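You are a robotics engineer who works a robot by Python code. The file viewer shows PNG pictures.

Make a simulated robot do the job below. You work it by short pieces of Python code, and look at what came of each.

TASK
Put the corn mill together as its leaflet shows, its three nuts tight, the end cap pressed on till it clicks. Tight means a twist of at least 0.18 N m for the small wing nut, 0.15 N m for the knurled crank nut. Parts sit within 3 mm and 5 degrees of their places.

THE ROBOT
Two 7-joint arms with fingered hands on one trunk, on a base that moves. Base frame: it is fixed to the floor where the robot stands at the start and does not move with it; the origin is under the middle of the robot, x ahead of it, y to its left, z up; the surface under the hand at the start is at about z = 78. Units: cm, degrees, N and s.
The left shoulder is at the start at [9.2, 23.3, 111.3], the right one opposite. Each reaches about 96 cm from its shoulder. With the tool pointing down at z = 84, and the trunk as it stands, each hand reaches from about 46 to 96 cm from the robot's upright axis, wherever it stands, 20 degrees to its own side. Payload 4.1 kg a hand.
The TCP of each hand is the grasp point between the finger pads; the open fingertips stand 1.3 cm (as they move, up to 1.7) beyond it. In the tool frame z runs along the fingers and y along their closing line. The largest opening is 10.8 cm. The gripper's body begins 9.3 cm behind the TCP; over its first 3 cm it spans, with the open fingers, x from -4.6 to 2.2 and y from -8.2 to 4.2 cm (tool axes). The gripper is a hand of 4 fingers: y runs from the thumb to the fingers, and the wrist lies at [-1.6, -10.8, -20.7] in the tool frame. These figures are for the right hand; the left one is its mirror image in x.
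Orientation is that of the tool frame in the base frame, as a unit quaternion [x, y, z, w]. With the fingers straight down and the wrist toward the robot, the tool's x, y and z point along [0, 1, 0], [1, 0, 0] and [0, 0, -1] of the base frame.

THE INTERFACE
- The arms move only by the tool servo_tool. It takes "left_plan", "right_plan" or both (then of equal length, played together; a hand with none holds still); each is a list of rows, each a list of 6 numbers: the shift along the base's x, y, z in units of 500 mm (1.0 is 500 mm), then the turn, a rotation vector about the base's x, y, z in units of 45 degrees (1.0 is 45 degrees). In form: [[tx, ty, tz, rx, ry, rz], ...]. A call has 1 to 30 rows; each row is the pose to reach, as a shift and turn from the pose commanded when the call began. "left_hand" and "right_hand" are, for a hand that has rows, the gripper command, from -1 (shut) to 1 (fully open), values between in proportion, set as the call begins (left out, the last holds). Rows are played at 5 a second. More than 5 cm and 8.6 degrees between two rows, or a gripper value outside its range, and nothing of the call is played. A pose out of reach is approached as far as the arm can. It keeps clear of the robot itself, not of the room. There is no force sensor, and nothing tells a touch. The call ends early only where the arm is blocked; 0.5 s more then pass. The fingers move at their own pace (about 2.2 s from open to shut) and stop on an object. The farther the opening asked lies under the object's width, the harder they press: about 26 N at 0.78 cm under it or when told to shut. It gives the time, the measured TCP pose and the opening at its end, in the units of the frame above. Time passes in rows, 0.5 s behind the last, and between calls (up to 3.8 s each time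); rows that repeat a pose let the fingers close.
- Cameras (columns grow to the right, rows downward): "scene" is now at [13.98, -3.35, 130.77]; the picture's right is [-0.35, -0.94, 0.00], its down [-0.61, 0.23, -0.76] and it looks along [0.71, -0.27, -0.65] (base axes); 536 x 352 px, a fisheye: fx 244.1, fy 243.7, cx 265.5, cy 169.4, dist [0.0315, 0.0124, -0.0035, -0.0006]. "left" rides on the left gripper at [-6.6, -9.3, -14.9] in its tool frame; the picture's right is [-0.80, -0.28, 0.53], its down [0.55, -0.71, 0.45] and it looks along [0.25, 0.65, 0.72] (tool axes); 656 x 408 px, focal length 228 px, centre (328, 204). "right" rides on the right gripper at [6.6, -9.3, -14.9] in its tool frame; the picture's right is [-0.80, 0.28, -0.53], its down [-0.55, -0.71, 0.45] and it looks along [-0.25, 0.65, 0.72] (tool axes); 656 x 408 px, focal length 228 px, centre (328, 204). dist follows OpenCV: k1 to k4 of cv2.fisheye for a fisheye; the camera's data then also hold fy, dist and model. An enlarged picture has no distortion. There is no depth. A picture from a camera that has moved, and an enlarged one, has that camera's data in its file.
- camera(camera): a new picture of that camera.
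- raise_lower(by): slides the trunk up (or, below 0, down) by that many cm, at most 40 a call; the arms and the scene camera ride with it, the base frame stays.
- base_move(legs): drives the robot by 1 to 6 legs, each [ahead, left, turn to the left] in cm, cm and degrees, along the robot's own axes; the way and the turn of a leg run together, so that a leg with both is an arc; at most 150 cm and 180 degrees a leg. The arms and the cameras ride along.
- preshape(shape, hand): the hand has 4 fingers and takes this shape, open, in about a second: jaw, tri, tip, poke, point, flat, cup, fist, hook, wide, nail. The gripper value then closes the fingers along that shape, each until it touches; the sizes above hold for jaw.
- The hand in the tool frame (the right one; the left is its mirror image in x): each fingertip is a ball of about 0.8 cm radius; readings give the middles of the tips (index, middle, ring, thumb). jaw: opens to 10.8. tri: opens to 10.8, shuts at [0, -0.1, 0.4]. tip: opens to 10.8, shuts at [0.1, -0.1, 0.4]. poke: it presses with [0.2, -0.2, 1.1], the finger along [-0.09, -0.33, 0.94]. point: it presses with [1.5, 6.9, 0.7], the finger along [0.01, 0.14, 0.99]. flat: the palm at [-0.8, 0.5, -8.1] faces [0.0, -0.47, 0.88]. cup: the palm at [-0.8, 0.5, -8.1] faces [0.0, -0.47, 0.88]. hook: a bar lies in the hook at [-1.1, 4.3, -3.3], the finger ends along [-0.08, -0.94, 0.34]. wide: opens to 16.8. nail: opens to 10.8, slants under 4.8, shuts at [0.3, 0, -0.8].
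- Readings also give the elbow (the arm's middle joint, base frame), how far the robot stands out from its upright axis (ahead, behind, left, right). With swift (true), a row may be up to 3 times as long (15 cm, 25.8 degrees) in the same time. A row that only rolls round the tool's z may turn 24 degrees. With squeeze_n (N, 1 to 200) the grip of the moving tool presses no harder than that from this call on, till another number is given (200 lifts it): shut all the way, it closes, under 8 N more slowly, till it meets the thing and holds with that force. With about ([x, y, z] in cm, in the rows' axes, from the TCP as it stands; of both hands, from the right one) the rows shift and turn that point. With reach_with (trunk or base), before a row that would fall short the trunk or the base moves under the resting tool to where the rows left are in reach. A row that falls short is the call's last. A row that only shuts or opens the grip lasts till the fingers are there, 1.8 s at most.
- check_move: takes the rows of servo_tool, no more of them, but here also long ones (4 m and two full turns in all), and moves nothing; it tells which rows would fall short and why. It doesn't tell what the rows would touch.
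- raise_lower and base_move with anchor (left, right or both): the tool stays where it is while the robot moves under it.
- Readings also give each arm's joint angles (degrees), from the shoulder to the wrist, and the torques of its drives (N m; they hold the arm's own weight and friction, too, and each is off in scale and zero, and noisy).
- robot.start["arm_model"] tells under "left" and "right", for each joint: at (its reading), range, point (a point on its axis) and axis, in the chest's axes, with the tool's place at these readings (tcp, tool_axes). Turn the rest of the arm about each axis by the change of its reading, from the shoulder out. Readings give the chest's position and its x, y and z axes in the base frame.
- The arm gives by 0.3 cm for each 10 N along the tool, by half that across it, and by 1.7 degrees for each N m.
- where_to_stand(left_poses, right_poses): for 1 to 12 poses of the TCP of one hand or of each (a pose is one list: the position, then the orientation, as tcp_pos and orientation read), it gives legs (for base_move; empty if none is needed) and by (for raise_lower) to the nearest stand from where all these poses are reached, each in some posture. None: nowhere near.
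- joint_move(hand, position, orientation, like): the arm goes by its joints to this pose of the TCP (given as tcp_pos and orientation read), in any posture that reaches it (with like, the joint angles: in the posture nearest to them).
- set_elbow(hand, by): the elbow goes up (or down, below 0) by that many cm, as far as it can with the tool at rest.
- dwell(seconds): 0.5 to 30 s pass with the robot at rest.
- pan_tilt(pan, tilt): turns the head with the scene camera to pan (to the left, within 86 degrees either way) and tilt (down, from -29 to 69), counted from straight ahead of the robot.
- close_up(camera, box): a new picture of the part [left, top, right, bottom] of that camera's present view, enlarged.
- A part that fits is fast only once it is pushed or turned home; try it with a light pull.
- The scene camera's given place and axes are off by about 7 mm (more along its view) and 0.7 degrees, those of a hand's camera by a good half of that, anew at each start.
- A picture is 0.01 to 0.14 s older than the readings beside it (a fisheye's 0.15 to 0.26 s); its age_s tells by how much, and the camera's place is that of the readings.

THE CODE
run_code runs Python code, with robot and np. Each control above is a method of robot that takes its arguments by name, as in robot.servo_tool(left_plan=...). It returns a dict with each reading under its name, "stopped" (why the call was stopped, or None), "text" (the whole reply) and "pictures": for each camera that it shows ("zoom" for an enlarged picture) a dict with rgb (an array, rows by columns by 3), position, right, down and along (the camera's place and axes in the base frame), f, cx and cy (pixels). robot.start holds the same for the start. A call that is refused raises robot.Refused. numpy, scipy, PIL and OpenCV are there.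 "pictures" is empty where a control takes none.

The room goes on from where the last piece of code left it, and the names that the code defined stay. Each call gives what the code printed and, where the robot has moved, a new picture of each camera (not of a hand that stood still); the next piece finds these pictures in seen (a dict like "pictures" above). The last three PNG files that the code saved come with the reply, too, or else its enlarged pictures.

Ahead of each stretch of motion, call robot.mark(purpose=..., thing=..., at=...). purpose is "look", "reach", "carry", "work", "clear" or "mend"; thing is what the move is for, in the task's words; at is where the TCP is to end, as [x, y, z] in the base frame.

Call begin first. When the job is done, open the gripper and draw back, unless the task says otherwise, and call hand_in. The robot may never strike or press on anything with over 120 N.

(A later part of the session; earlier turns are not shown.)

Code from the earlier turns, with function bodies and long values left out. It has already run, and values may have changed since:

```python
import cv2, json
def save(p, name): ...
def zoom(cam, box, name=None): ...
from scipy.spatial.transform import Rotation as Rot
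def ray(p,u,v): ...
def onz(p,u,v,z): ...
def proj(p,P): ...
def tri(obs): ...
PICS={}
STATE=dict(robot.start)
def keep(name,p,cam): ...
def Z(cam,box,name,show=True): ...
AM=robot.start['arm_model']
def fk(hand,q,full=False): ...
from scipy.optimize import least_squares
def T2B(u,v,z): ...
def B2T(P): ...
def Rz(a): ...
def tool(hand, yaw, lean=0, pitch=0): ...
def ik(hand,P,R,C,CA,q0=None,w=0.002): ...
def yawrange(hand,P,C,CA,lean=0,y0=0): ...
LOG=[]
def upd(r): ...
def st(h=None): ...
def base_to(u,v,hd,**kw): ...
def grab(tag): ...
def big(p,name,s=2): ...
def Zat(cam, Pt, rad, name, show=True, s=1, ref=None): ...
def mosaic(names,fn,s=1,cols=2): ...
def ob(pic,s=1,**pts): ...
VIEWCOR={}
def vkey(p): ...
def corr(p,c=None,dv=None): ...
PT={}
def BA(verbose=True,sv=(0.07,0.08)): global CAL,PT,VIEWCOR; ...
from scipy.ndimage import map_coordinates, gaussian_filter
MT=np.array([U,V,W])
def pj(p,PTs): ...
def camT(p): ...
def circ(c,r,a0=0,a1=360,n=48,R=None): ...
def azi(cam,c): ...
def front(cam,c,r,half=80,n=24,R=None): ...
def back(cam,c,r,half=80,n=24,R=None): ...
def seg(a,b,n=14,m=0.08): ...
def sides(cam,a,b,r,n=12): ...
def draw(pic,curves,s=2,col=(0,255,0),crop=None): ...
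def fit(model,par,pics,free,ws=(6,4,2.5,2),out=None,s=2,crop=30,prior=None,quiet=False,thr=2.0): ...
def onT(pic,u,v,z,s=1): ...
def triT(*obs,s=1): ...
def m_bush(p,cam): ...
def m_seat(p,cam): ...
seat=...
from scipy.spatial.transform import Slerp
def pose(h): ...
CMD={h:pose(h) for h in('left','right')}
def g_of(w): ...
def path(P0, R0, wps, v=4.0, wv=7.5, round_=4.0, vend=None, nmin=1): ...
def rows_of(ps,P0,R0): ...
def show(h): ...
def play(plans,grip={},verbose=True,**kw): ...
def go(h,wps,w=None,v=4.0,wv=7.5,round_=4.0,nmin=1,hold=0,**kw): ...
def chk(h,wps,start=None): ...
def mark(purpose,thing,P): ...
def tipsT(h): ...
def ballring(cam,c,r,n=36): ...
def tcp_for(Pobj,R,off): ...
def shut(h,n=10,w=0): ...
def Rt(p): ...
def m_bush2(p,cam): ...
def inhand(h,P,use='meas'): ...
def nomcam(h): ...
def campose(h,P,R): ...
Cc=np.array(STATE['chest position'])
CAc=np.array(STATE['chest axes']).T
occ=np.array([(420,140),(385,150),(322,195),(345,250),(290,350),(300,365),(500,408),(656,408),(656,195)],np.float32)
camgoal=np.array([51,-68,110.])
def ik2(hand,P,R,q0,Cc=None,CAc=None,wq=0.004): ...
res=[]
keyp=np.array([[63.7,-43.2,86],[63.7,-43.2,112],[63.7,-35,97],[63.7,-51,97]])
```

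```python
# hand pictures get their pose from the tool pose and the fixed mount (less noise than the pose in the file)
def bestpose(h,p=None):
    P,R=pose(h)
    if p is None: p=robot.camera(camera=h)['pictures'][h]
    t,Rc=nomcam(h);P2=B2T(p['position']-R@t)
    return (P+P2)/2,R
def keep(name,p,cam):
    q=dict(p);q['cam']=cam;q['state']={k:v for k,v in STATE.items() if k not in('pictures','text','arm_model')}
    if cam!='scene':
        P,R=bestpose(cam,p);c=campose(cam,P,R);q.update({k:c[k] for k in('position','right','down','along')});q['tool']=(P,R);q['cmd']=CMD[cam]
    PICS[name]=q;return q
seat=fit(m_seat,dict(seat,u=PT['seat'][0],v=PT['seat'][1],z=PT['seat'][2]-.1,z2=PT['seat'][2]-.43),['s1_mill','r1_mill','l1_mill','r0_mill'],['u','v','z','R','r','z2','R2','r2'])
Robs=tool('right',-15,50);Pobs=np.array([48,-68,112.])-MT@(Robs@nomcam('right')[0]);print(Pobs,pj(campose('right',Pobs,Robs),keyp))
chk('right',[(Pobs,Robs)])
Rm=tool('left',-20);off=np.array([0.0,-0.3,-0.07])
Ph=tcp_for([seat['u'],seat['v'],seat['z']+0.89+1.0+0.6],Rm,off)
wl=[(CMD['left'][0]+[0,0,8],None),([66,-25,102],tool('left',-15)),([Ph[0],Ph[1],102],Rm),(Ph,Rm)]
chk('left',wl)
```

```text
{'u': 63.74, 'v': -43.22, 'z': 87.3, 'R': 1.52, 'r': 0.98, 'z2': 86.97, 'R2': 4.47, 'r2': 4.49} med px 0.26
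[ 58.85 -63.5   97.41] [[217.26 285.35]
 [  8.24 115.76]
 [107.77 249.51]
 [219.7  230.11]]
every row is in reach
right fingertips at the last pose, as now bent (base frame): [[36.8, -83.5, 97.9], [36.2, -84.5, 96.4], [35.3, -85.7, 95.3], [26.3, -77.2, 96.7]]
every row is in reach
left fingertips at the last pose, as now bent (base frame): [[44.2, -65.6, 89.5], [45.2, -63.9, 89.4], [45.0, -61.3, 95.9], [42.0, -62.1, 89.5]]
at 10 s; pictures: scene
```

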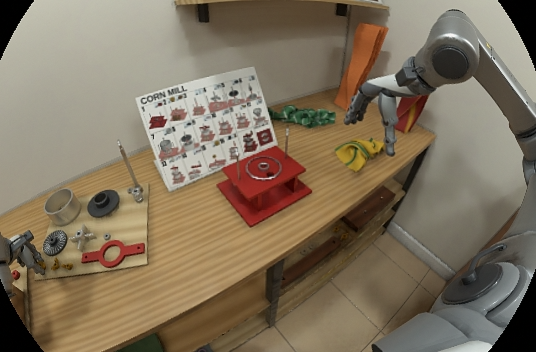

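```python
Robs=tool('right',-12,46);Pobs=np.array([48,-67,112.])-MT@(Robs@nomcam('right')[0]);print(Pobs,pj(campose('right',Pobs,Robs),keyp))
chk('right',[(Pobs,Robs)])
mark('carry','brass bush',Ph)
pl=path(*CMD['left'],wl[:3]+[(Ph+[0,0,4],Rm)],v=4.2);pl+=path(Ph+[0,0,4],Rm,[(Ph,Rm)],v=2)
pr=path(*CMD['right'],[(Pobs,Robs)],v=2.5,wv=4)
r=play({'left':pl,'right':pr},{'right':3.0})
```

```text
[ 58.39 -62.95  96.94] [[215.02 268.28]
 [ 13.49  76.29]
 [107.08 223.88]
 [223.25 213.22]]
every row is in reach
right fingertips at the last pose, as now bent (base frame): [[36.7, -82.5, 97.3], [36.1, -83.7, 96.0], [35.2, -84.9, 94.9], [25.9, -76.8, 96.3]]
left t 16.8 T [ 64.01 -43.39  89.97] err [-0.02 -0.06  0.25] [ 0.08  0.08 -0.09] w 1.52 tips [[-0.97, 1.48, 0.43], [0.85, 1.06, 0.35], [2.71, -0.43, -7.13], [0.05, -2.21, 0.26]] q [89.6, 11.4, -77.4, 89.8, 50.7, -86.5, 93.0]
right t 16.8 T [ 58.27 -62.91  96.91] err [-0.12  0.04 -0.03] [-0.02 -0.05  0.17] w 3.18 tips [[0.84, 2.28, 0.41], [-1.05, 2.33, 0.42], [-2.65, 2.29, -0.02], [-0.07, -2.33, 0.28]] q [26.3, 59.8, 6.4, 78.5, -82.1, 76.7, -168.7]
at 17 s; pictures: scene, right, left
```

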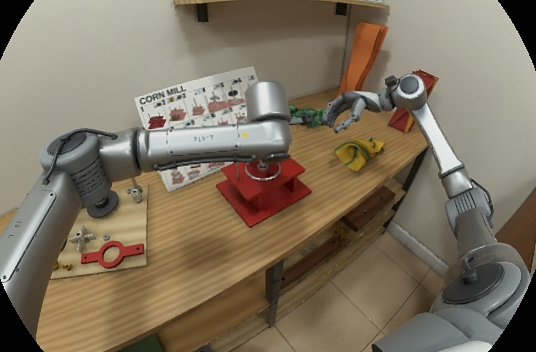

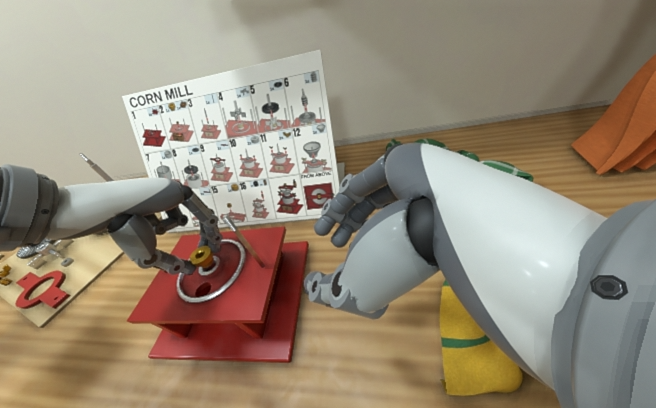

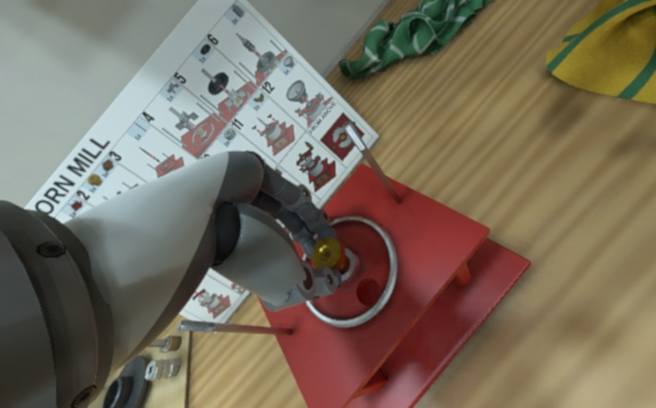

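```python
c=[63.74,-43.22,88.8]
Zat('right',c,3.0,'r4',False);Zat('left',c,3.0,'l4',False);Zat('scene',c,3.0,'s4',False)
mosaic(['r4','l4','s4'],'a.png')
Z('right',[115,195,320,370],'r4m',False);big(PICS['r4m'],'b.png');Z('left',[255,115,545,408],'l4m',False);big(PICS['l4m'],'c.png')
```

```text
at 17 s; pictures: a.png, b.png, c.png
```

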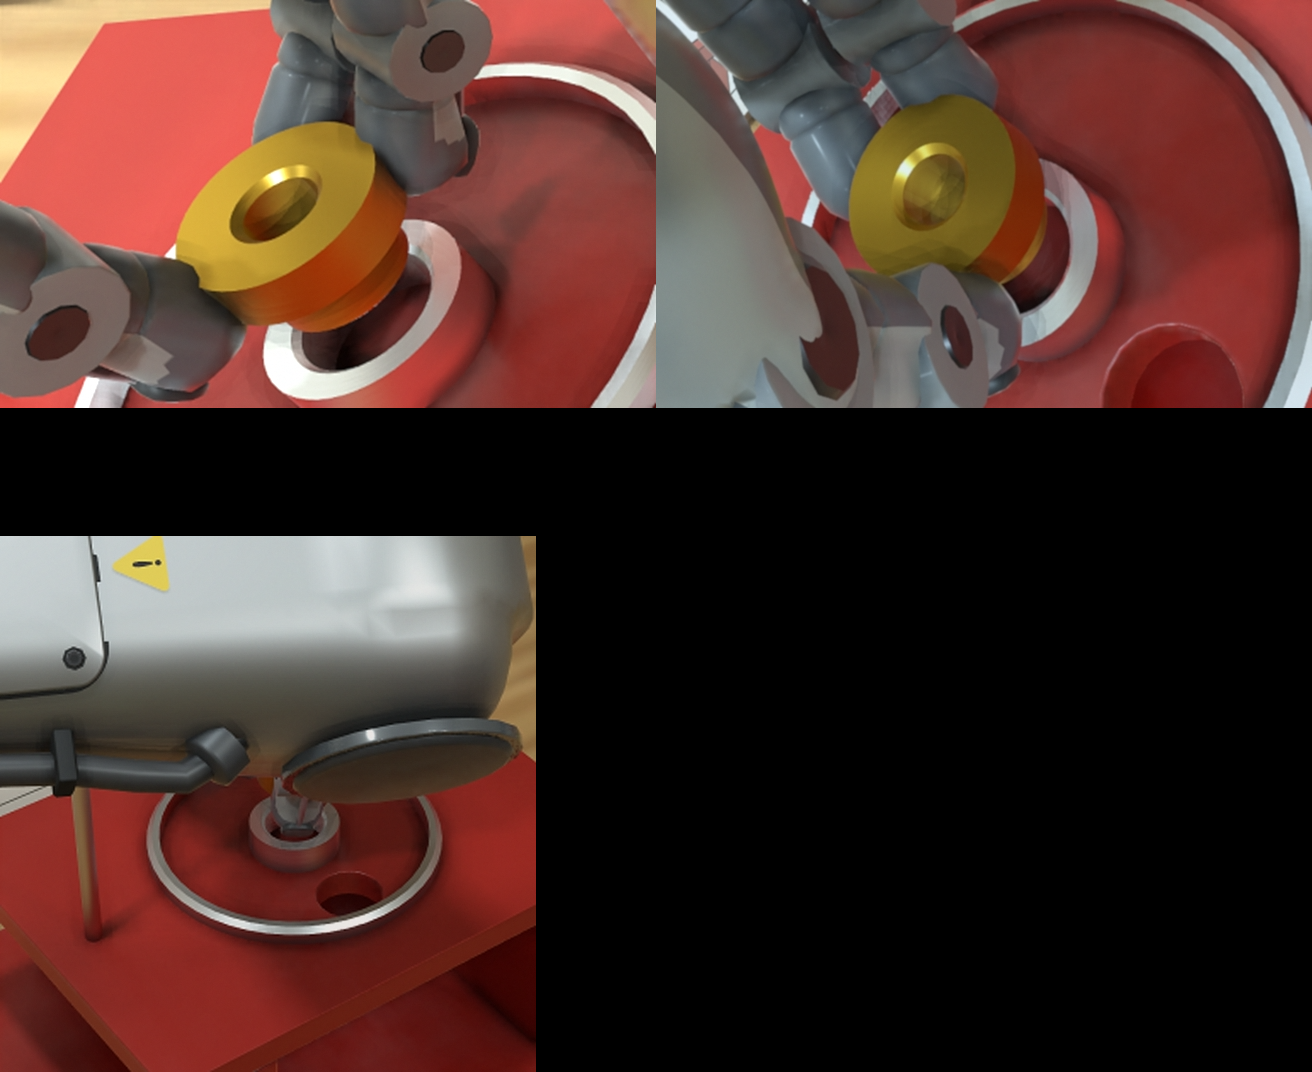

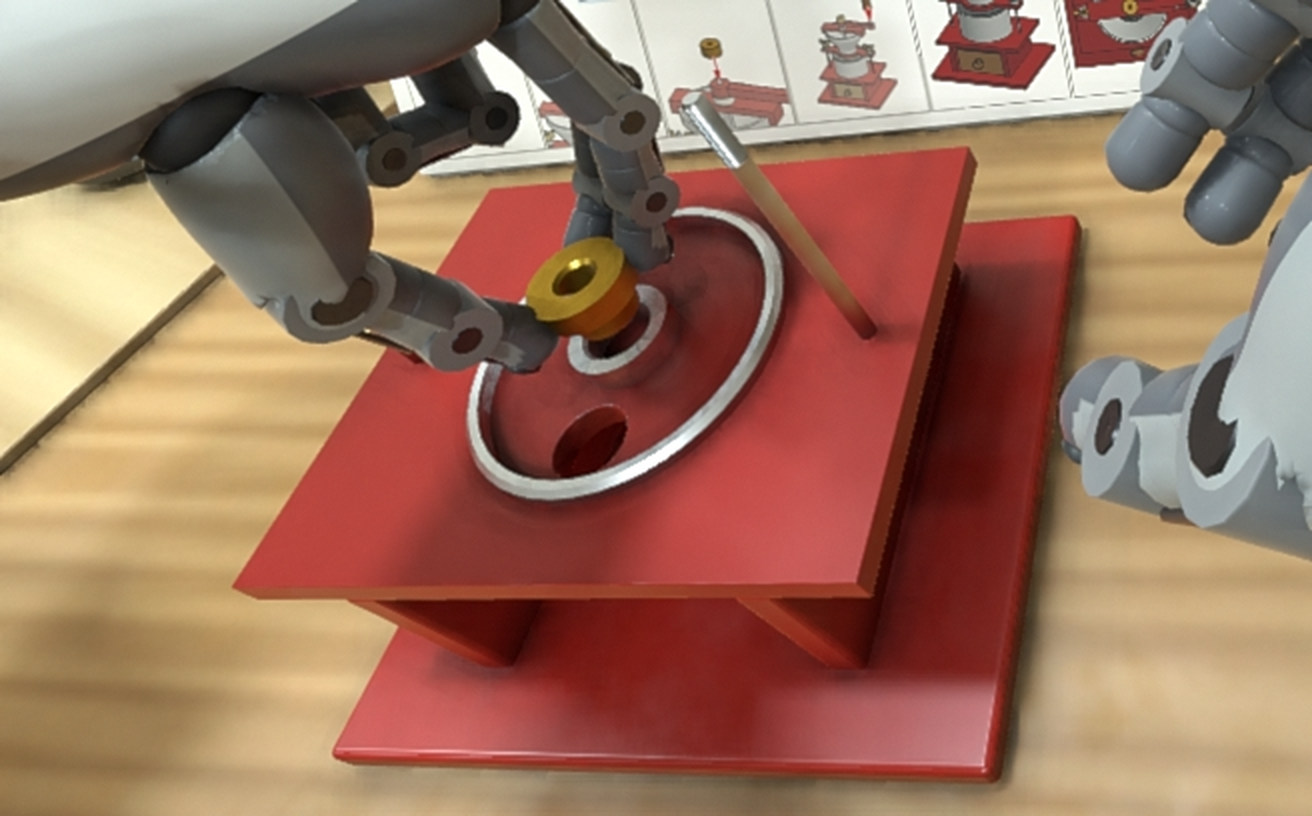

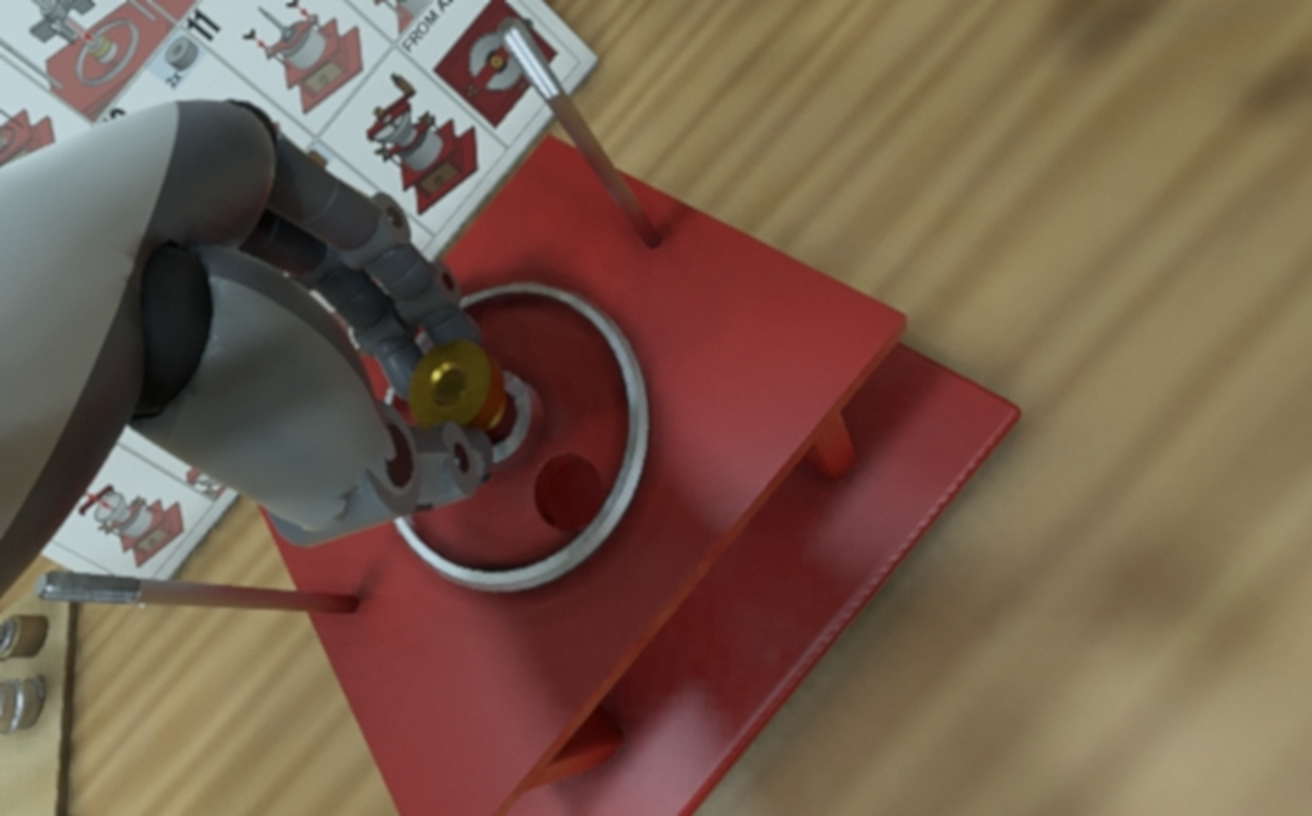

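```python
ob('r4m',2,dFL=(232,587),dFR=(856,584),dBR=(967,147),dBL=(491,189),stR=(688,101))
ob('l4m',2,dBR=(548,136),dFR=(906,316),stR=(507,29),stL=(41,586),lfN=(497,61),lfBR=(596,60))
BA(False);print({k:PT[k] for k in('seat','stL','stR','dFL','dFR','dBL','dBR','bush')})
def m_deck(p,cam):
    R=Rz(p['yaw']);c=np.array([p['u'],p['v'],0]);a,b,z=p['a_'],p['b_'],p['zd']
    K=[c+R@[i*b,j*a,z] for i,j in((-1,1),(-1,-1),(1,-1),(1,1))]
    return [seg(K[i],K[(i+1)%4],20) for i in range(4)]
def m_mill(p,cam):
    c=np.array([p['u'],p['v'],p['z']]);c2=np.array([p['u'],p['v'],p['z2']]);R=Rz(p['yaw']);o=[]
    for j in(1,-1):
        s=c*[1,1,0]+R@[0,j*p['sd'],0];o+=sides(cam,s+[0,0,p['zd']+.5],s+[0,0,p['zd']+9.5],p['sr'])
    return [circ(c,p['R']),circ(c,p['r']),circ(c2,p['r2'],n=60)]+m_deck(p,cam)+o
mill=dict(u=PT['seat'][0],v=PT['seat'][1],z=PT['seat'][2]-.1,z2=PT['seat'][2]-.43,zd=PT['dFL'][2]+.05,R=1.52,r=.98,r2=4.48,yaw=1.,a_=9.45,b_=6.95,sd=7.8,sr=.28)
mill=fit(m_mill,mill,['s1_mill','r1_mill','l1_mill','r4m','l4m'],list(mill),out='a.png',s=1)
```

```text
rms px 0.58 worst [('s0_mill', 'dBL', array([ 2.4, -1.3])), ('s0_mill', 'lfN', array([-0.9,  2.1])), ('s1_mill', 'dBL', array([-0.9,  1.9])), ('r0_mill', 'lfN', array([ 2. , -0.4]))]
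scene [-0.07  0.01  1.02 -0.37 -0.49 -0.73] +- [0.13 0.18 0.13 0.12 0.12 0.11]
left [ 0.42 -0.37 -0.22  0.08  0.21  0.15] +- [0.16 0.15 0.16 0.12 0.12 0.11]
right [ 0.05 -0.35  0.45  0.05  0.24  0.09] +- [0.14 0.16 0.15 0.12 0.12 0.11]
{'seat': array([ 63.73, -43.36,  87.28]), 'stL': array([ 63.61, -35.58,  96.59]), 'stR': array([ 63.86, -51.16,  96.58]), 'dFL': array([ 56.59, -34.06,  86.19]), 'dFR': array([ 56.91, -53.04,  86.25]), 'dBL': array([ 70.54, -33.74,  86.09]), 'dBR': array([ 70.85, -52.69,  86.24]), 'bush': array([70.51, 25.43, 80.41])}
{'u': 63.74, 'v': -43.41, 'z': 87.19, 'z2': 86.83, 'zd': 86.2, 'R': 1.52, 'r': 0.98, 'r2': 4.48, 'yaw': 1.07, 'a_': 9.51, 'b_': 7.0, 'sd': 7.82, 'sr': 0.27} med px 0.27
at 17 s; pictures: a.png
```

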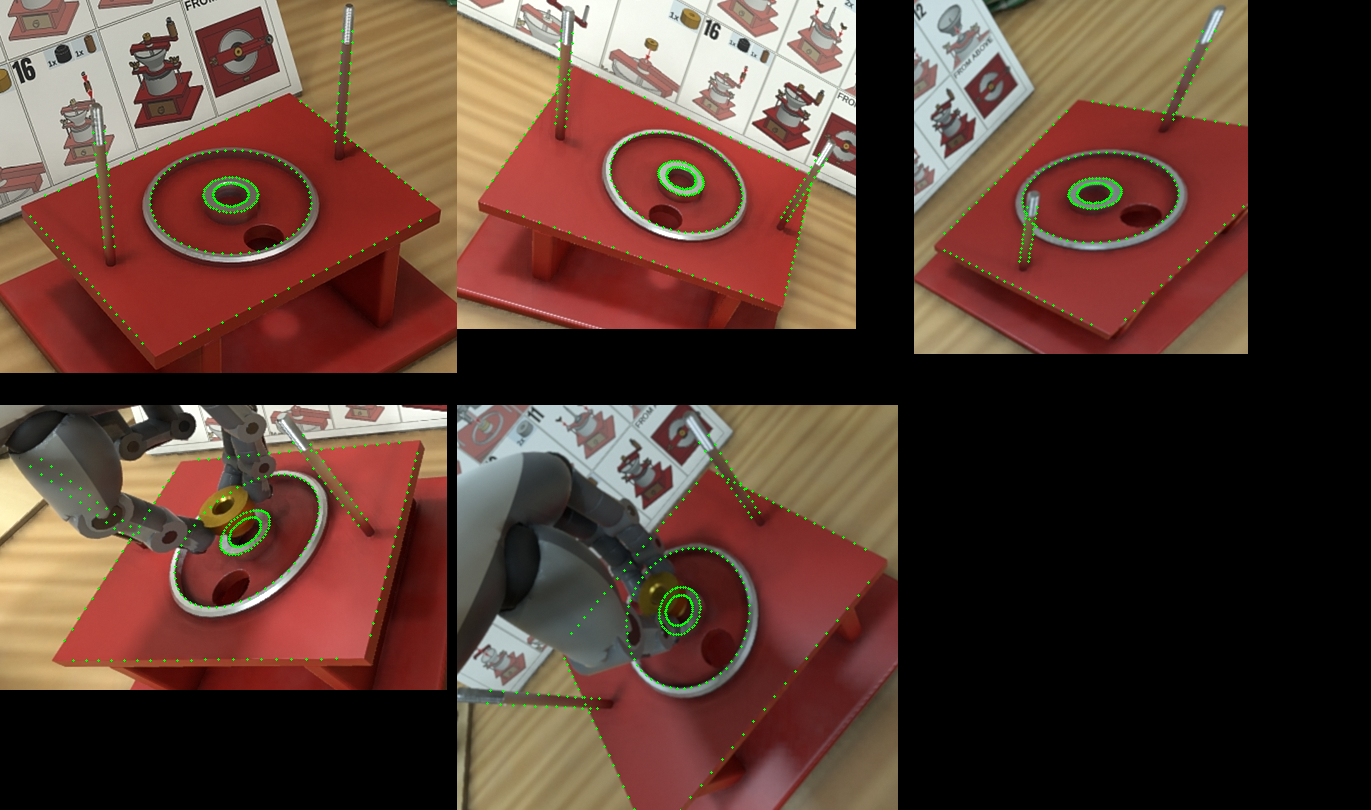

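```python
def edges(p,im,cs,w,thr=2.0):
    Q=[pj(p,c) for c in cs];N=np.vstack([np.gradient(q,axis=0) for q in Q]);Q=np.vstack(Q);N=np.stack([-N[:,1],N[:,0]],1);N/=np.linalg.norm(N,axis=1)[:,None]+1e-9
    t=np.arange(-w-.5,w+.51,.25);S=Q[:,None]+t[None,:,None]*N[:,None]
    pr=np.stack([map_coordinates(im[...,k],[S[...,1]-.5,S[...,0]-.5],order=1,mode='nearest') for k in range(3)],-1)
    g=np.linalg.norm(pr[:,4:]-pr[:,:-4],axis=-1);tt=t[2:-2];k=(g*np.exp(-.5*(tt/(1.5*w))**2)).argmax(1);gm=g[np.arange(len(k)),k]
    ok=(gm>thr)&(k>0)&(k<len(tt)-1)&(Q[:,0]>2)&(Q[:,1]>2)&(Q[:,0]<im.shape[1]-2)&(Q[:,1]<im.shape[0]-2)
    return Q+tt[k][:,None]*N,N,ok*np.minimum(1,gm/12)
def reg(pic,model=None,par=None,ws=(5,3,2,1.5),sv=(0.08,0.1),quiet=False):
    model=model or m_mill;par=par or mill;pics=[pic] if isinstance(pic,str) else pic
    key=vkey(PICS[pics[0]]);dv=VIEWCOR.get(key,np.zeros(6)).copy();ims=[gaussian_filter(PICS[n]['rgb'].astype(float),(.8,.8,0)) for n in pics]
    for w in ws:
        D=[]
        for n,im in zip(pics,ims):
            p=corr(n,dv=dv);cs=model(par,camT(p));D.append((n,np.vstack(cs),)+edges(p,im,cs,w))
        f=lambda x:np.concatenate([((pj(corr(n,dv=x),X)-E)*N).sum(1)*ok for n,X,E,N,ok in D]+[x/np.repeat(sv,3)])
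        dv=least_squares(f,dv,loss='cauchy',f_scale=.7,max_nfev=20).x
    VIEWCOR[key]=dv
    if not quiet: r=f(dv);print('reg',pics,dv,'med',np.median(abs(r[r!=0])).round(2))
reg('r4m');reg('l4m')
c,e=triT(('r4',277,203),('l4',929-656,186));print(c,e)
b2=fit(m_bush2,dict(u=c[0],v=c[1],z=c[2],a=0,b=0),['r4','l4'],['u','v','z','a','b'],out='a.png',s=2,ws=(10,6,4,2))
print('in hand',inhand('left',[b2['u'],b2['v'],b2['z']]),inhand('left',[b2['u'],b2['v'],b2['z']],'cmd'))
bot=np.array([b2['u'],b2['v'],b2['z']])-1.85*Rt(b2)[:,2];print('bottom - seat',bot-[mill['u'],mill['v'],mill['z']])
```

```text
reg ['r4m'] [ 0.03  0.04  0.01  0.01 -0.01  0.03] med 0.24
reg ['l4m'] [ 0.02 -0.01 -0.03 -0.03 -0.01 -0.01] med 0.24
[ 63.83 -43.65  89.87] [0.0, 0.0]
{'u': 63.82, 'v': -43.65, 'z': 89.87, 'a': 1.6, 'b': 0.41} med px 0.31
in hand [-0.31 -0.09  0.1 ] [-0.38 -0.08 -0.15]
bottom - seat [ 0.06 -0.19  0.84]
at 17 s; pictures: a.png
```

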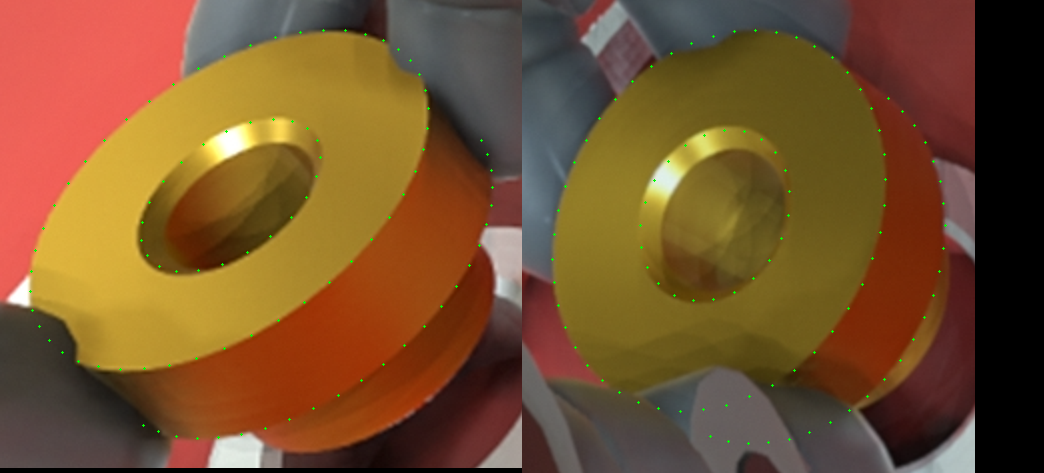

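```python
P0=CMD['left'][0].copy();d=np.array([-0.06,0.2,0])
mark('carry','brass bush',P0+d+[0,0,-1.85])
go('left',[(P0+d+[0,0,-0.4],None),(P0+d+[0,0,-1.85],None)],v=0.6,round_=0.2)
Zat('right',[63.74,-43.4,88],3.0,'r5',False);Zat('left',[63.74,-43.4,88],3.0,'l5',False)
Z('left',[255,115,545,408],'l5m',False);reg('l5m');Z('right',[115,195,320,370],'r5m',False);reg('r5m')
b2=fit(m_bush2,dict(b2,u=63.74,v=-43.43,z=88.1),['r5','l5'],['u','v','z','a','b'],out='a.png',s=1,ws=(10,6,4,2),crop=120)
```

```text
left t 18.3 T [ 63.97 -43.11  88.21] err [0.01 0.01 0.34] [ 0.08  0.08 -0.09] w 1.54 tips [[-0.96, 1.49, 0.4], [0.85, 1.06, 0.35], [2.71, -0.43, -7.13], [0.13, -2.01, 0.28]] q [88.1, 11.2, -78.4, 89.9, 49.2, -85.9, 93.5]
reg ['l5m'] [ 0.04  0.   -0.03 -0.03 -0.03 -0.02] med 0.23
reg ['r5m'] [ 0.05  0.05  0.    0.   -0.04 -0.02] med 0.22
{'u': 63.81, 'v': -43.45, 'z': 88.23, 'a': 1.53, 'b': 0.74} med px 0.29
at 18 s; pictures: scene, left, a.png
```

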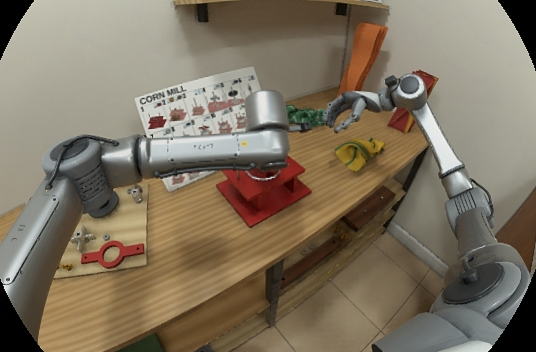

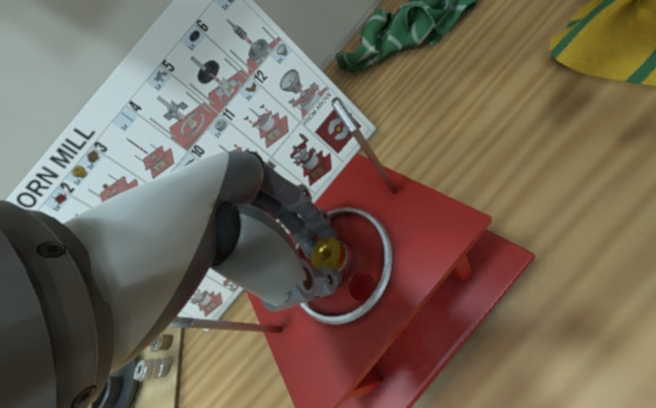

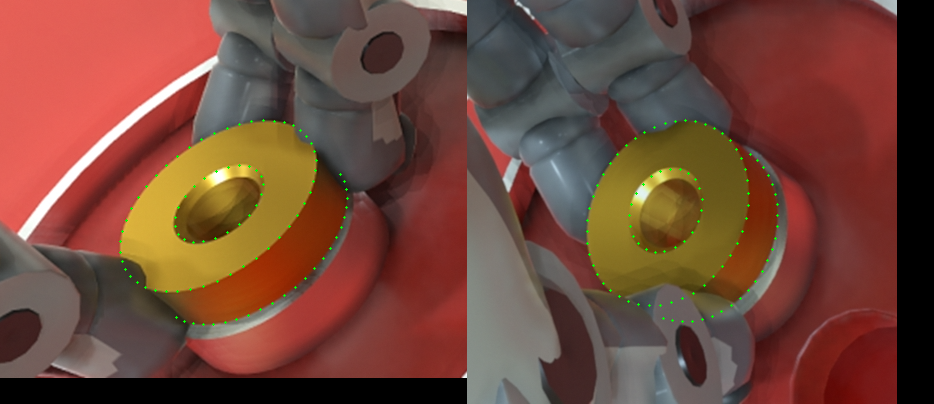

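```python
def boxc(p,z,du=None,dv=None):
    R=Rz(p['yaw']);c=np.array([p['u'],p['v'],0]);du=du or p['du'];dv=dv or p['dv']
    return [c+R@[i*du,j*dv,z] for i,j in((-1,1),(-1,-1),(1,-1),(1,1))]
for n,a,b in [('FL',(66,400),(347,327)),('FR',(338,400),(496,313)),('BR',(436,198),(474,136)),('BL',(205,197),(349,169)),('knob',(202,484),(432,357)),('FRbot',(379,489),(523,326))]:
    print(n,triT(('s0_drw',*a),('l0a',*b)))
print('bay',[onT('s1_mill',*x,79.0,2) for x in [(475,906),(503,893),(822,714),(848,698),(394,1051),(1006,693),(56,635)]])
print('r1',[onT('r1_mill',*x,79.0,2) for x in [(407,587),(440,597),(756,693),(783,700),(223,602),(865,783)]])
print('base corner',triT(('s1_mill',394,1049),('r1_mill',224,602),('r4m',334,748),s=2),triT(('s1_mill',1006,692),('r1_mill',865,783),('r4m',999,771),('l4m',1020,409),s=2))
print('deck under',triT(('s1_mill',374,799),('r1_mill',298,454),s=2))
```

```text
FL (array([53.24, 42.99, 83.76]), [0.07, 0.07])
FR (array([52.9 , 32.13, 84.62]), [0.02, 0.02])
BR (array([64.89, 32.86, 84.03]), [0.0, 0.0])
BL (array([64.8 , 43.11, 83.82]), [0.03, 0.03])
knob (array([51.45, 37.97, 81.14]), [0.04, 0.04])
FRbot (array([53.41, 32.62, 78.53]), [0.04, 0.04])
bay [array([ 56.66, -36.98,  79.  ]), array([ 56.61, -37.85,  79.  ]), array([ 56.88, -49.31,  79.  ]), array([ 56.95, -50.36,  79.  ]), array([ 53.9 , -32.69,  79.  ]), array([ 54.46, -54.36,  79.  ]), array([ 72.59, -32.23,  79.  ])]
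r1 [array([ 56.69, -36.94,  79.  ]), array([ 56.71, -37.97,  79.  ]), array([ 56.99, -49.26,  79.  ]), array([ 57.06, -50.34,  79.  ]), array([ 54.1 , -32.73,  79.  ]), array([ 54.59, -54.44,  79.  ])]
base corner (array([ 54.19, -32.74,  78.82]), [0.12, 0.04, 0.11]) (array([ 54.65, -54.6 ,  78.64]), [0.07, 0.14, 0.14, 0.13])
deck under (array([ 56.56, -34.04,  85.28]), [0.0, 0.0])
at 18 s; pictures: none, as the robot has not moved
```

```python
def m_drawer(p,cam):
    K=boxc(p,p['z']);B=boxc(p,p['zb']);R=Rz(p['yaw']);c=np.array([p['u'],p['v'],0])
    Ki=boxc(p,p['z'],p['du']-p['t'],p['dv']-p['t'])
    return [seg(K[2],K[3]),seg(K[3],K[0]),seg(B[0],B[1]),seg(B[1],B[2]),seg(K[0],B[0]),seg(K[2],B[2]),seg(Ki[0],Ki[1]),seg(Ki[1],Ki[2])]
drw=fit(m_drawer,dict(u=59.2,v=37.8,yaw=0.5,du=5.9,dv=5.25,z=84.0,zb=78.6,t=.45),['s0_drw','l0a','l2_c'],['u','v','yaw','du','dv','z','zb','t'],out='a.png',s=1,ws=(10,7,4,3,2),prior=dict(zb=(78.6,.05)))
q0=STATE['left_joint angles']
for yaw,lean,pitch in [(-90,0,0),(-90,-20,0),(-90,20,0),(-90,-40,0),(-90,0,-15),(90,0,0)]:
    out=[]
    for seed in ([40,100,-61,134,42,-66,100],[90,60,-60,120,70,-100,120],[20,60,-30,110,0,-30,160],[40,100,-61,134,-138,66,-80]):
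        q,e=ik2('left',[58,37.8,83],tool('left',yaw,lean,pitch),seed);out.append((q.round(0).astype(int).tolist(),round(float(e),1)))
    q,e=ik2('left',[54,-43.5,83.5],tool('left',yaw,lean,pitch),q0)
    print(yaw,lean,pitch,out,'mill',q.round(0),round(e,1))
```

```text
{'u': 59.22, 'v': 38.06, 'yaw': 1.41, 'du': 5.94, 'dv': 5.2, 'z': 83.77, 'zb': 78.27, 't': 0.29} med px 0.32
-90 0 0 [([23, 113, -70, 94, -17, 59, 57], 0.0), ([77, 114, -103, 105, 146, -60, -96], 0.0), ([-34, 93, 9, 87, -43, 72, 77], 0.0), ([-48, 139, -12, 90, -161, -60, -136], 0.0)] mill [ 82.  18. -79.  99.  64. -52.  29.] 0.0
-90 -20 0 [([28, 122, -86, 110, 6, 40, 21], 0.0), ([121, 135, -136, 117, 123, -55, -94], 0.0), ([-45, 80, 28, 96, -52, 61, 70], 0.0), ([-20, 129, -32, 103, -161, -44, -152], 0.0)] mill [ 91.  17. -94. 106.  42. -53.  47.] 0.0
-90 20 0 [([41, 102, -81, 79, -29, 81, 77], 0.0), ([46, 103, -69, 92, 146, -79, -83], 0.0), ([14, 98, -45, 76, -36, 85, 82], 0.0), ([-63, 144, -3, 78, -161, -76, -123], 1.5)] mill [ 69.  12. -59.  88.  81. -64.  12.] 0.0
-90 -40 0 [([53, 126, -115, 122, 30, 31, -20], 0.0), ([73, 128, -131, 118, 16, 30, -8], 0.0), ([-50, 68, 32, 104, -53, 49, 53], 0.0), ([30, 124, -76, 112, -161, -34, -169], 1.0)] mill [  97.   11. -104.  108.   25.  -65.   58.] 0.0
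-90 0 -15 [([19, 115, -60, 99, -38, 53, 76], 0.0), ([76, 115, -99, 117, 123, -55, -74], 0.0), ([7, 116, -49, 99, -35, 51, 74], 0.0), ([-43, 144, -17, 99, -161, -46, -136], 2.1)] mill [ 83.   9. -72.  88.  73. -71.  20.] 0.0
90 0 0 [([37, 107, -65, 139, 64, -92, 156], 0.0), ([58, 108, -88, 139, 63, -91, 157], 0.0), ([-36, 127, -1, 135, 70, -72, 162], 0.0), ([42, 105, -60, 117, -111, 92, -45], 0.0)] mill [ 117.  -20. -115.   41.  139.  -99.  169.] 2.4
at 18 s; pictures: a.png
```

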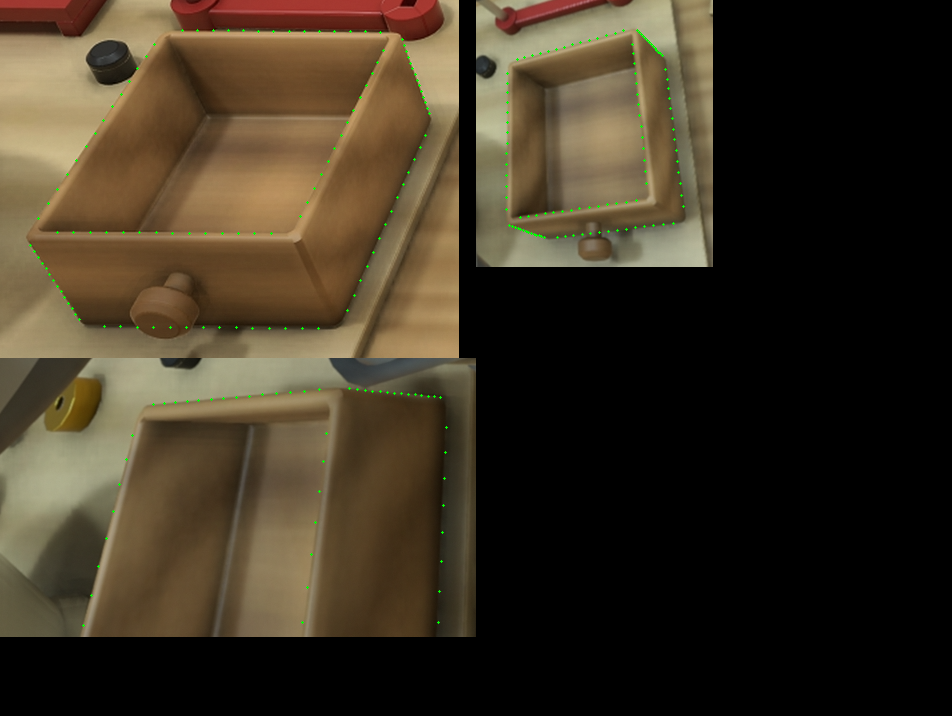

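```python
drw=fit(m_drawer,drw,['s0_drw','l0a','l2_c'],['u','v','yaw','du','dv','z','zb','t'],ws=(3,2))
Rd=tool('left',-90+drw['yaw']);Pd=np.array([drw['u']-3.4,drw['v']-0.08,82.0])
Rd2=tool('left',-90+mill['yaw'])
P0=CMD['left'][0]
w1=[([P0[0],P0[1],101],None),([60,-10,100],tool('left',-60)),(Pd+[0,0,12],Rd),(Pd,Rd),(Pd+[0,0,9],Rd),([48,0,92],Rd),([46,-43.6,86],Rd2),([52,-43.6,83],Rd2)]
def chk(h,wps,n=30):
    P0,R0=CMD[h];ps=[];a=(P0,R0)
    L=[]
    for P,R in wps:
        P=a[0] if P is None else np.array(P,float);R=a[1] if R is None else R
        L.append((a,(P,R),max(np.linalg.norm(P-a[0])/10,np.degrees(Rot.from_matrix(R@a[1].T).magnitude())/20)));a=(P,R)
    tot=sum(l[2] for l in L);k=min(1,(n-len(L))/max(tot,1e-6))
    for a,b,l in L:
        m=int(l*k)+1;sl=Slerp([0,1],Rot.from_matrix([a[1],b[1]]))
        ps+=[(a[0]+(b[0]-a[0])*t,sl(t).as_matrix()) for t in np.arange(1,m+1)/m]
    r=robot.check_move(**{h+'_plan':rows_of(ps,P0,R0)});t=r['text'].split('\n');print(len(ps),'rows:',' | '.join(x for x in t if 'fingertips at' not in x)[:900]);return ps
ps=chk('left',w1)
q=STATE['left_joint angles']
for P,R in ps:
    q,e=ik2('left',P,R,q);print(P.round(0),q.round(0),round(e,2))
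```

```text
{'u': 59.22, 'v': 38.06, 'yaw': 1.4, 'du': 5.94, 'dv': 5.2, 'z': 83.77, 'zb': 78.26, 't': 0.29} med px 0.3
24 rows: left hand would fall short: row 18, 19, 20, 21, 22, 23, 24 (row 18: joint 4, 5 at its end (1 is at the shoulder); short by 7.3 cm and 0.0 degrees; another posture of the arm reaches the last pose; with reach_with the robot looks for a place from which the rows are in reach)
[ 64. -43.  94.] [ 93.  12. -74.  90.  54. -89.  91.] 0.0
[ 64. -43. 101.] [ 98.  14. -70.  88.  59. -92.  88.] 0.0
[ 63. -35. 101.] [ 92.  27. -67. 108.  59. -90.  83.] 0.0
[ 62. -27. 100.] [ 86.  40. -64. 123.  62. -86.  75.] 0.0
[ 61. -18. 100.] [ 80.  54. -59. 134.  67. -79.  63.] 0.0
[ 60. -10. 100.] [ 73.  69. -53. 141.  77. -69.  47.] 0.0
[59. -0. 99.] [  40.   48.   -2.  141.   85. -105.   24.] 0.81
[58.  9. 98.] [ 22.  67.  11. 141.  99. -90.   6.] 0.1
[57. 19. 96.] [  8.  64.  30. 135. 108. -99. -13.] 0.0
[57. 28. 95.] [   0.   62.   42.  125.  113. -110.  -30.] 0.0
[56. 38. 94.] [ -11.   67.   48.  111.  117. -112.  -51.] 0.0
[56. 38. 88.] [ -13.   62.   43.  112.  110. -109.  -57.] 0.0
[56. 38. 82.] [ -14.   58.   38.  111.  104. -107.  -62.] 0.0
[56. 38. 91.] [ -12.   65.   45.  112.  114. -110.  -54.] 0.0
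[54. 28. 91.] [ -12.   64.   42.  127.  115. -102.  -40.] 0.0
[52. 19. 92.] [ -6.  64.  33. 140. 112. -94. -26.] 0.0
[50.  9. 92.] [-14. 135.   8. 141. 161. -25. -65.] 0.75
[48.  0. 92.] [-32. 144.  33. 141. 161. -16. -52.] 2.08
[48. -9. 91.] [-63. 144.  65. 141. 104. -22.   4.] 3.08
[ 47. -17.  90.] [-63. 144.  66. 141. 100. -15.   8.] 8.21
[ 47. -26.  88.] [-63. 144.  54. 141.  16.  -6.  82.] 14.88
[ 46. -35.  87.] [-63. 144.  58. 141.  18.  -6.  83.] 22.73
[ 46. -44.  86.] [-63. 144.  61. 141.  21.  -7.  83.] 30.77
[ 52. -44.  83.] [-63. 144.  61. 140.  42.  -7.  61.] 32.22
at 18 s; pictures: scene
```

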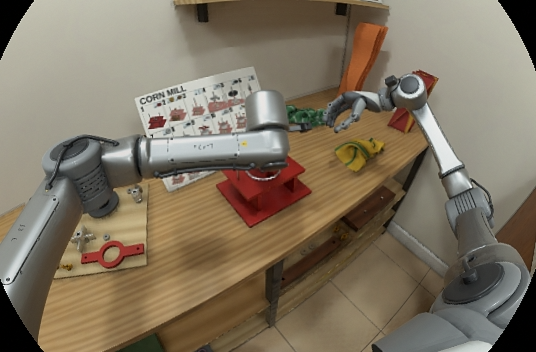

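```python
w1=[([P0[0],P0[1],101],None),([65,-15,100],tool('left',-50)),([64,12,97],tool('left',-70)),(Pd+[0,0,10],Rd),(Pd,Rd),(Pd+[0,0,9],Rd),([64,12,92],tool('left',-80)),([60,-12,92],tool('left',-80)),([46,-43.6,91],Rd2),([46,-43.6,83],Rd2),([52,-43.6,83],Rd2)]
ps=chk('left',w1)
q=STATE['left_joint angles']
for P,R in ps:
    q,e=ik2('left',P,R,q);print(P.round(0),q.round(0),round(e,2))
```

```text
25 rows: every row is in reach
[ 64. -43.  94.] [ 93.  12. -74.  90.  54. -89.  91.] 0.0
[ 64. -43. 101.] [ 98.  14. -70.  88.  59. -92.  88.] 0.0
[ 64. -34. 101.] [ 91.  29. -67. 108.  59. -89.  82.] 0.0
[ 65. -24. 100.] [ 84.  44. -63. 122.  62. -83.  71.] 0.0
[ 65. -15. 100.] [ 77.  59. -58. 131.  69. -75.  55.] 0.0
[65. -6. 99.] [ 70.  74. -53. 136.  78. -65.  40.] 0.0
[64.  3. 98.] [ 63.  90. -50. 136.  92. -54.  18.] 0.0
[64. 12. 97.] [ 58. 103. -50. 132. 113. -49. -13.] 0.01
[61. 21. 95.] [ 56. 114. -57. 127. 133. -49. -43.] 0.0
[59. 29. 94.] [ 57. 121. -66. 119. 145. -57. -70.] 0.0
[56. 38. 92.] [ 56. 123. -74. 109. 151. -67. -91.] 0.0
[56. 38. 82.] [ 51. 116. -82. 108. 151. -56. -99.] 0.0
[56. 38. 91.] [ 55. 123. -74. 109. 151. -66. -92.] 0.0
[59. 29. 91.] [ 56. 119. -68. 118. 145. -56. -74.] 0.0
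[61. 21. 92.] [ 59. 111. -64. 126. 133. -49. -52.] 0.0
[64. 12. 92.] [ 64. 100. -63. 129. 117. -46. -29.] 0.0
[63.  4. 92.] [ 67.  91. -64. 135. 102. -45.  -8.] 0.0
[61. -4. 92.] [ 70.  80. -66. 137.  88. -48.  10.] 0.0
[ 60. -12.  92.] [ 73.  67. -67. 136.  77. -53.  24.] 0.0
[ 56. -20.  92.] [ 76.  54. -69. 134.  70. -57.  34.] 0.0
[ 53. -28.  92.] [ 80.  41. -71. 129.  65. -60.  40.] 0.0
[ 50. -36.  91.] [ 84.  29. -73. 121.  63. -61.  43.] 0.0
[ 46. -44.  91.] [ 87.  16. -74. 111.  63. -61.  43.] 0.0
[ 46. -44.  83.] [ 80.  14. -80. 108.  54. -57.  43.] 0.0
[ 52. -44.  83.] [ 81.  17. -79. 102.  60. -53.  34.] 0.0
at 18 s; pictures: scene
```

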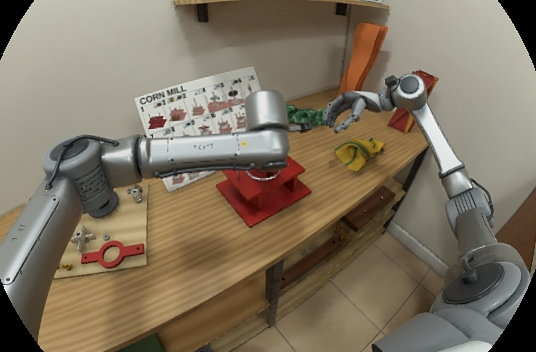

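```python
def play(plans,grip={},verbose=True,**kw):
    n=max(len(p) for p in plans.values());plans={h:p+[p[-1]]*(n-len(p)) for h,p in plans.items()}
    k=int(np.ceil(n/30));m=int(np.ceil(n/k));i=0
    while i<n:
        j=min(n,i+m)
        while any(np.degrees(Rot.from_matrix(R@CMD[h][1].T).magnitude())>170 for h,p in plans.items() for P,R in p[i:j]): j-=1
        a={h+'_plan':rows_of(p[i:j],*CMD[h]) for h,p in plans.items()}
        if i==0: a.update({h+'_hand':float(np.clip(2*w/(16.8 if STATE[h+'_shape']=='wide' else 10.8)-1,-1,1)) for h,w in grip.items() if w is not None})
        r=upd(robot.servo_tool(**a,**kw));LOG.append((STATE['clock'],{h:pose(h) for h in plans}))
        for h,p in plans.items(): CMD[h]=p[j-1]
        if r.get('stopped') or 'short' in r['text']:
            print(r['text'][:600])
            for h in plans: CMD[h]=pose(h)
            raise RuntimeError('move ended early')
        i=j
    if verbose:
        for h in plans: show(h)
    return r
def opn(h,w): return play({h:[CMD[h]]},{h:w})
def shape(h,s): r=upd(robot.preshape(shape=s,hand=h));show(h);return r
mark('clear','brass bush',[P0[0],P0[1],101])
opn('left',4.4)
go('left',[([P0[0],P0[1],101],None)])
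Zat('right',[63.74,-43.4,88],3.0,'r6',False);Zat('scene',[63.74,-43.4,88],3.0,'s6',False)
mark('reach','drawer',Pd)
shape('left','wide')
go('left',w1[1:3]+[(Pd+[0,0,8],Rd)],w=13.2);print(tipsT('left'))
mosaic(['r6','s6'],'a.png')
```

```text
left t 20.0 T [ 64.04 -43.17  88.15] err [ 0.08 -0.05  0.28] [ 0.08  0.08 -0.09] w 4.35 tips [[-0.97, 2.9, 0.38], [0.94, 2.94, 0.38], [2.68, -0.7, -5.95], [0.32, -2.94, 0.23]] q [88.0, 11.2, -78.5, 90.0, 49.1, -85.8, 93.6]
left t 21.6 T [ 64.13 -43.15 101.14] err [ 0.16 -0.02  0.14] [ 0.16  0.16 -0.09] w 4.35 tips [[-0.97, 2.9, 0.38], [0.94, 2.94, 0.38], [2.76, -0.86, -6.04], [0.32, -2.94, 0.23]] q [98.6, 14.0, -70.0, 89.1, 60.1, -91.8, 88.5]
left t 22.5 T [ 64.12 -43.12 101.11] err [0.15 0.01 0.11] [ 0.08  0.08 -0.09] w 15.6 tips [[-0.96, 9.0, -1.85], [1.01, 8.79, -1.58], [2.86, 8.35, -1.79], [0.97, -8.85, -1.39]] q [98.5, 14.1, -70.0, 89.3, 60.1, -91.8, 88.6]
left t 28.2 T [55.78 38.   90.12] err [-0.04  0.01  0.12] [-0.16  0.2   0.29] w 13.18 tips [[-0.93, 7.42, -0.22], [0.99, 7.47, -0.31], [2.67, 7.37, -0.68], [0.86, -7.31, -0.45]] q [49.9, 122.7, -71.2, 109.0, 152.6, -63.9, -93.3]
[[55.07 30.55 90.36]
 [56.99 30.56 90.45]
 [58.66 30.71 90.81]
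 [56.42 45.33 90.55]]
at 28 s; pictures: scene, left, a.png
```

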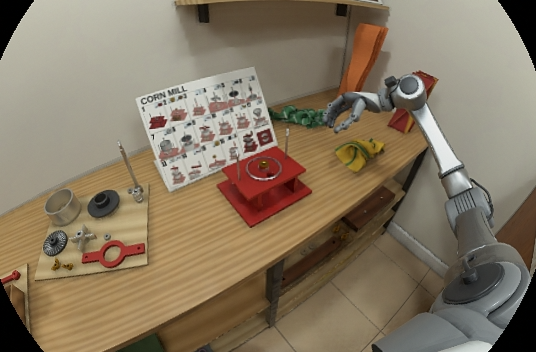

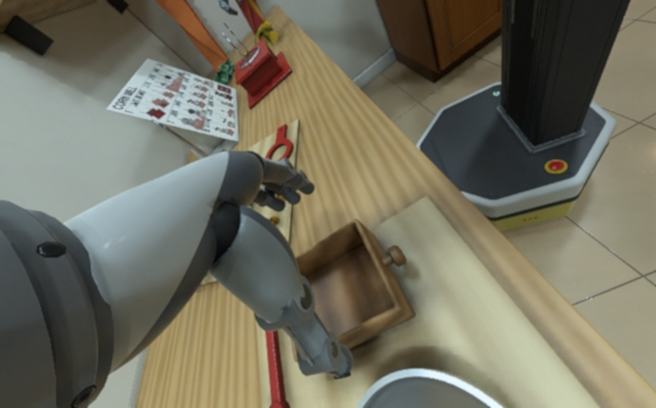

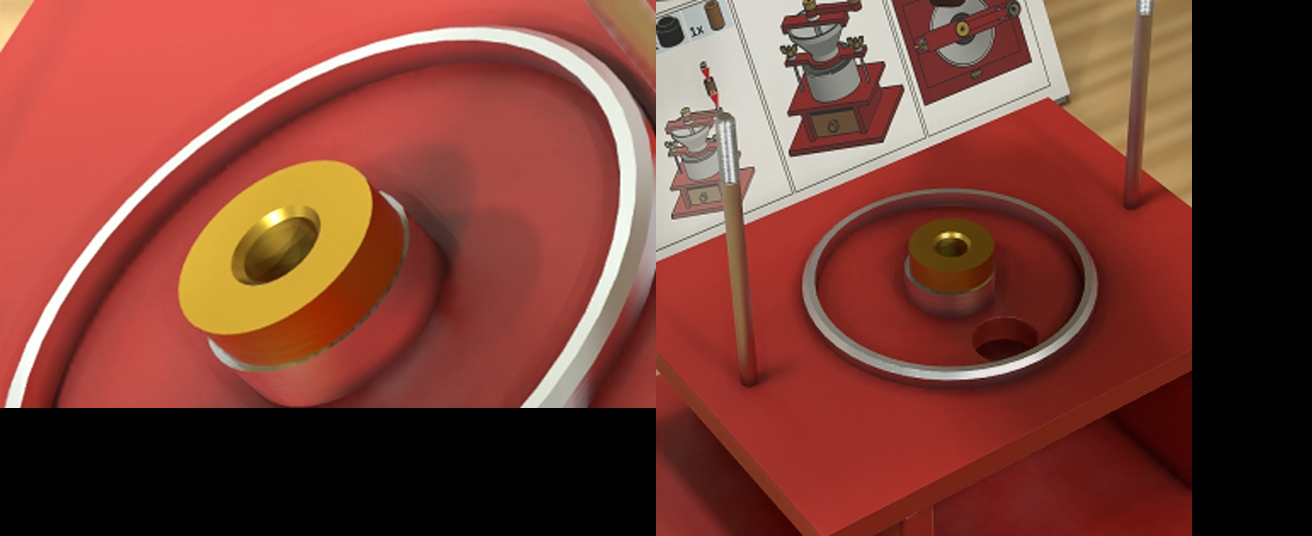

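```python
Z('right',[115,195,320,370],'r6m',False);reg('r6m');Z('scene',[212,122,316,228],'s6m',False);reg('s6m')
Zat('right',[63.74,-43.4,88],3.0,'r6',False);Zat('scene',[63.74,-43.4,88],3.0,'s6',False)
b2=fit(m_bush2,dict(b2,u=63.74,v=-43.43,z=88.1),['r6','s6'],['u','v','z','a','b'],ws=(10,6,4,2))
Z('left',[280,205,430,385],'l6',False)
drw=fit(m_drawer,drw,['s0_drw','l0a','l2_c','l6'],['u','v','yaw','du','dv','z','zb','t'],ws=(5,3,2))
mosaic([draw('l6',m_drawer(drw,camT(corr('l6'))),2)],'a.png')
def m_hop(p,cam):
    c=np.array([p['u'],p['v'],p['z']]);R=Rt(p);return [circ(c,p['R'],R=R,n=72),circ(c,p['r'],R=R,n=72)]
Z('left',[340,350,520,408],'l6h',False)
c=onT('s0_hop',238,303,84.8);print(c)
hop=fit(m_hop,dict(u=c[0],v=c[1],z=84.8,R=6.1,r=5.75),['s0_hop','l6h','l2_c'],['u','v','z','R','r'],ws=(14,10,6,4,2),out='b.png',s=1)
```

```text
reg ['r6m'] [ 0.08  0.07  0.09 -0.02 -0.01  0.01] med 0.23
reg ['s6m'] [-0.21  0.1  -0.04  0.03  0.    0.01] med 0.22
{'u': 63.72, 'v': -43.46, 'z': 88.14, 'a': 0.39, 'b': -0.15} med px 0.3
{'u': 59.23, 'v': 38.07, 'yaw': 1.35, 'du': 5.94, 'dv': 5.2, 'z': 83.76, 'zb': 78.25, 't': 0.29} med px 0.29
[55.66 54.45 84.8 ]
{'u': 55.35, 'v': 53.5, 'z': 85.56, 'R': 5.88, 'r': 5.88} med px 0.23
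at 28 s; pictures: a.png, b.png
```

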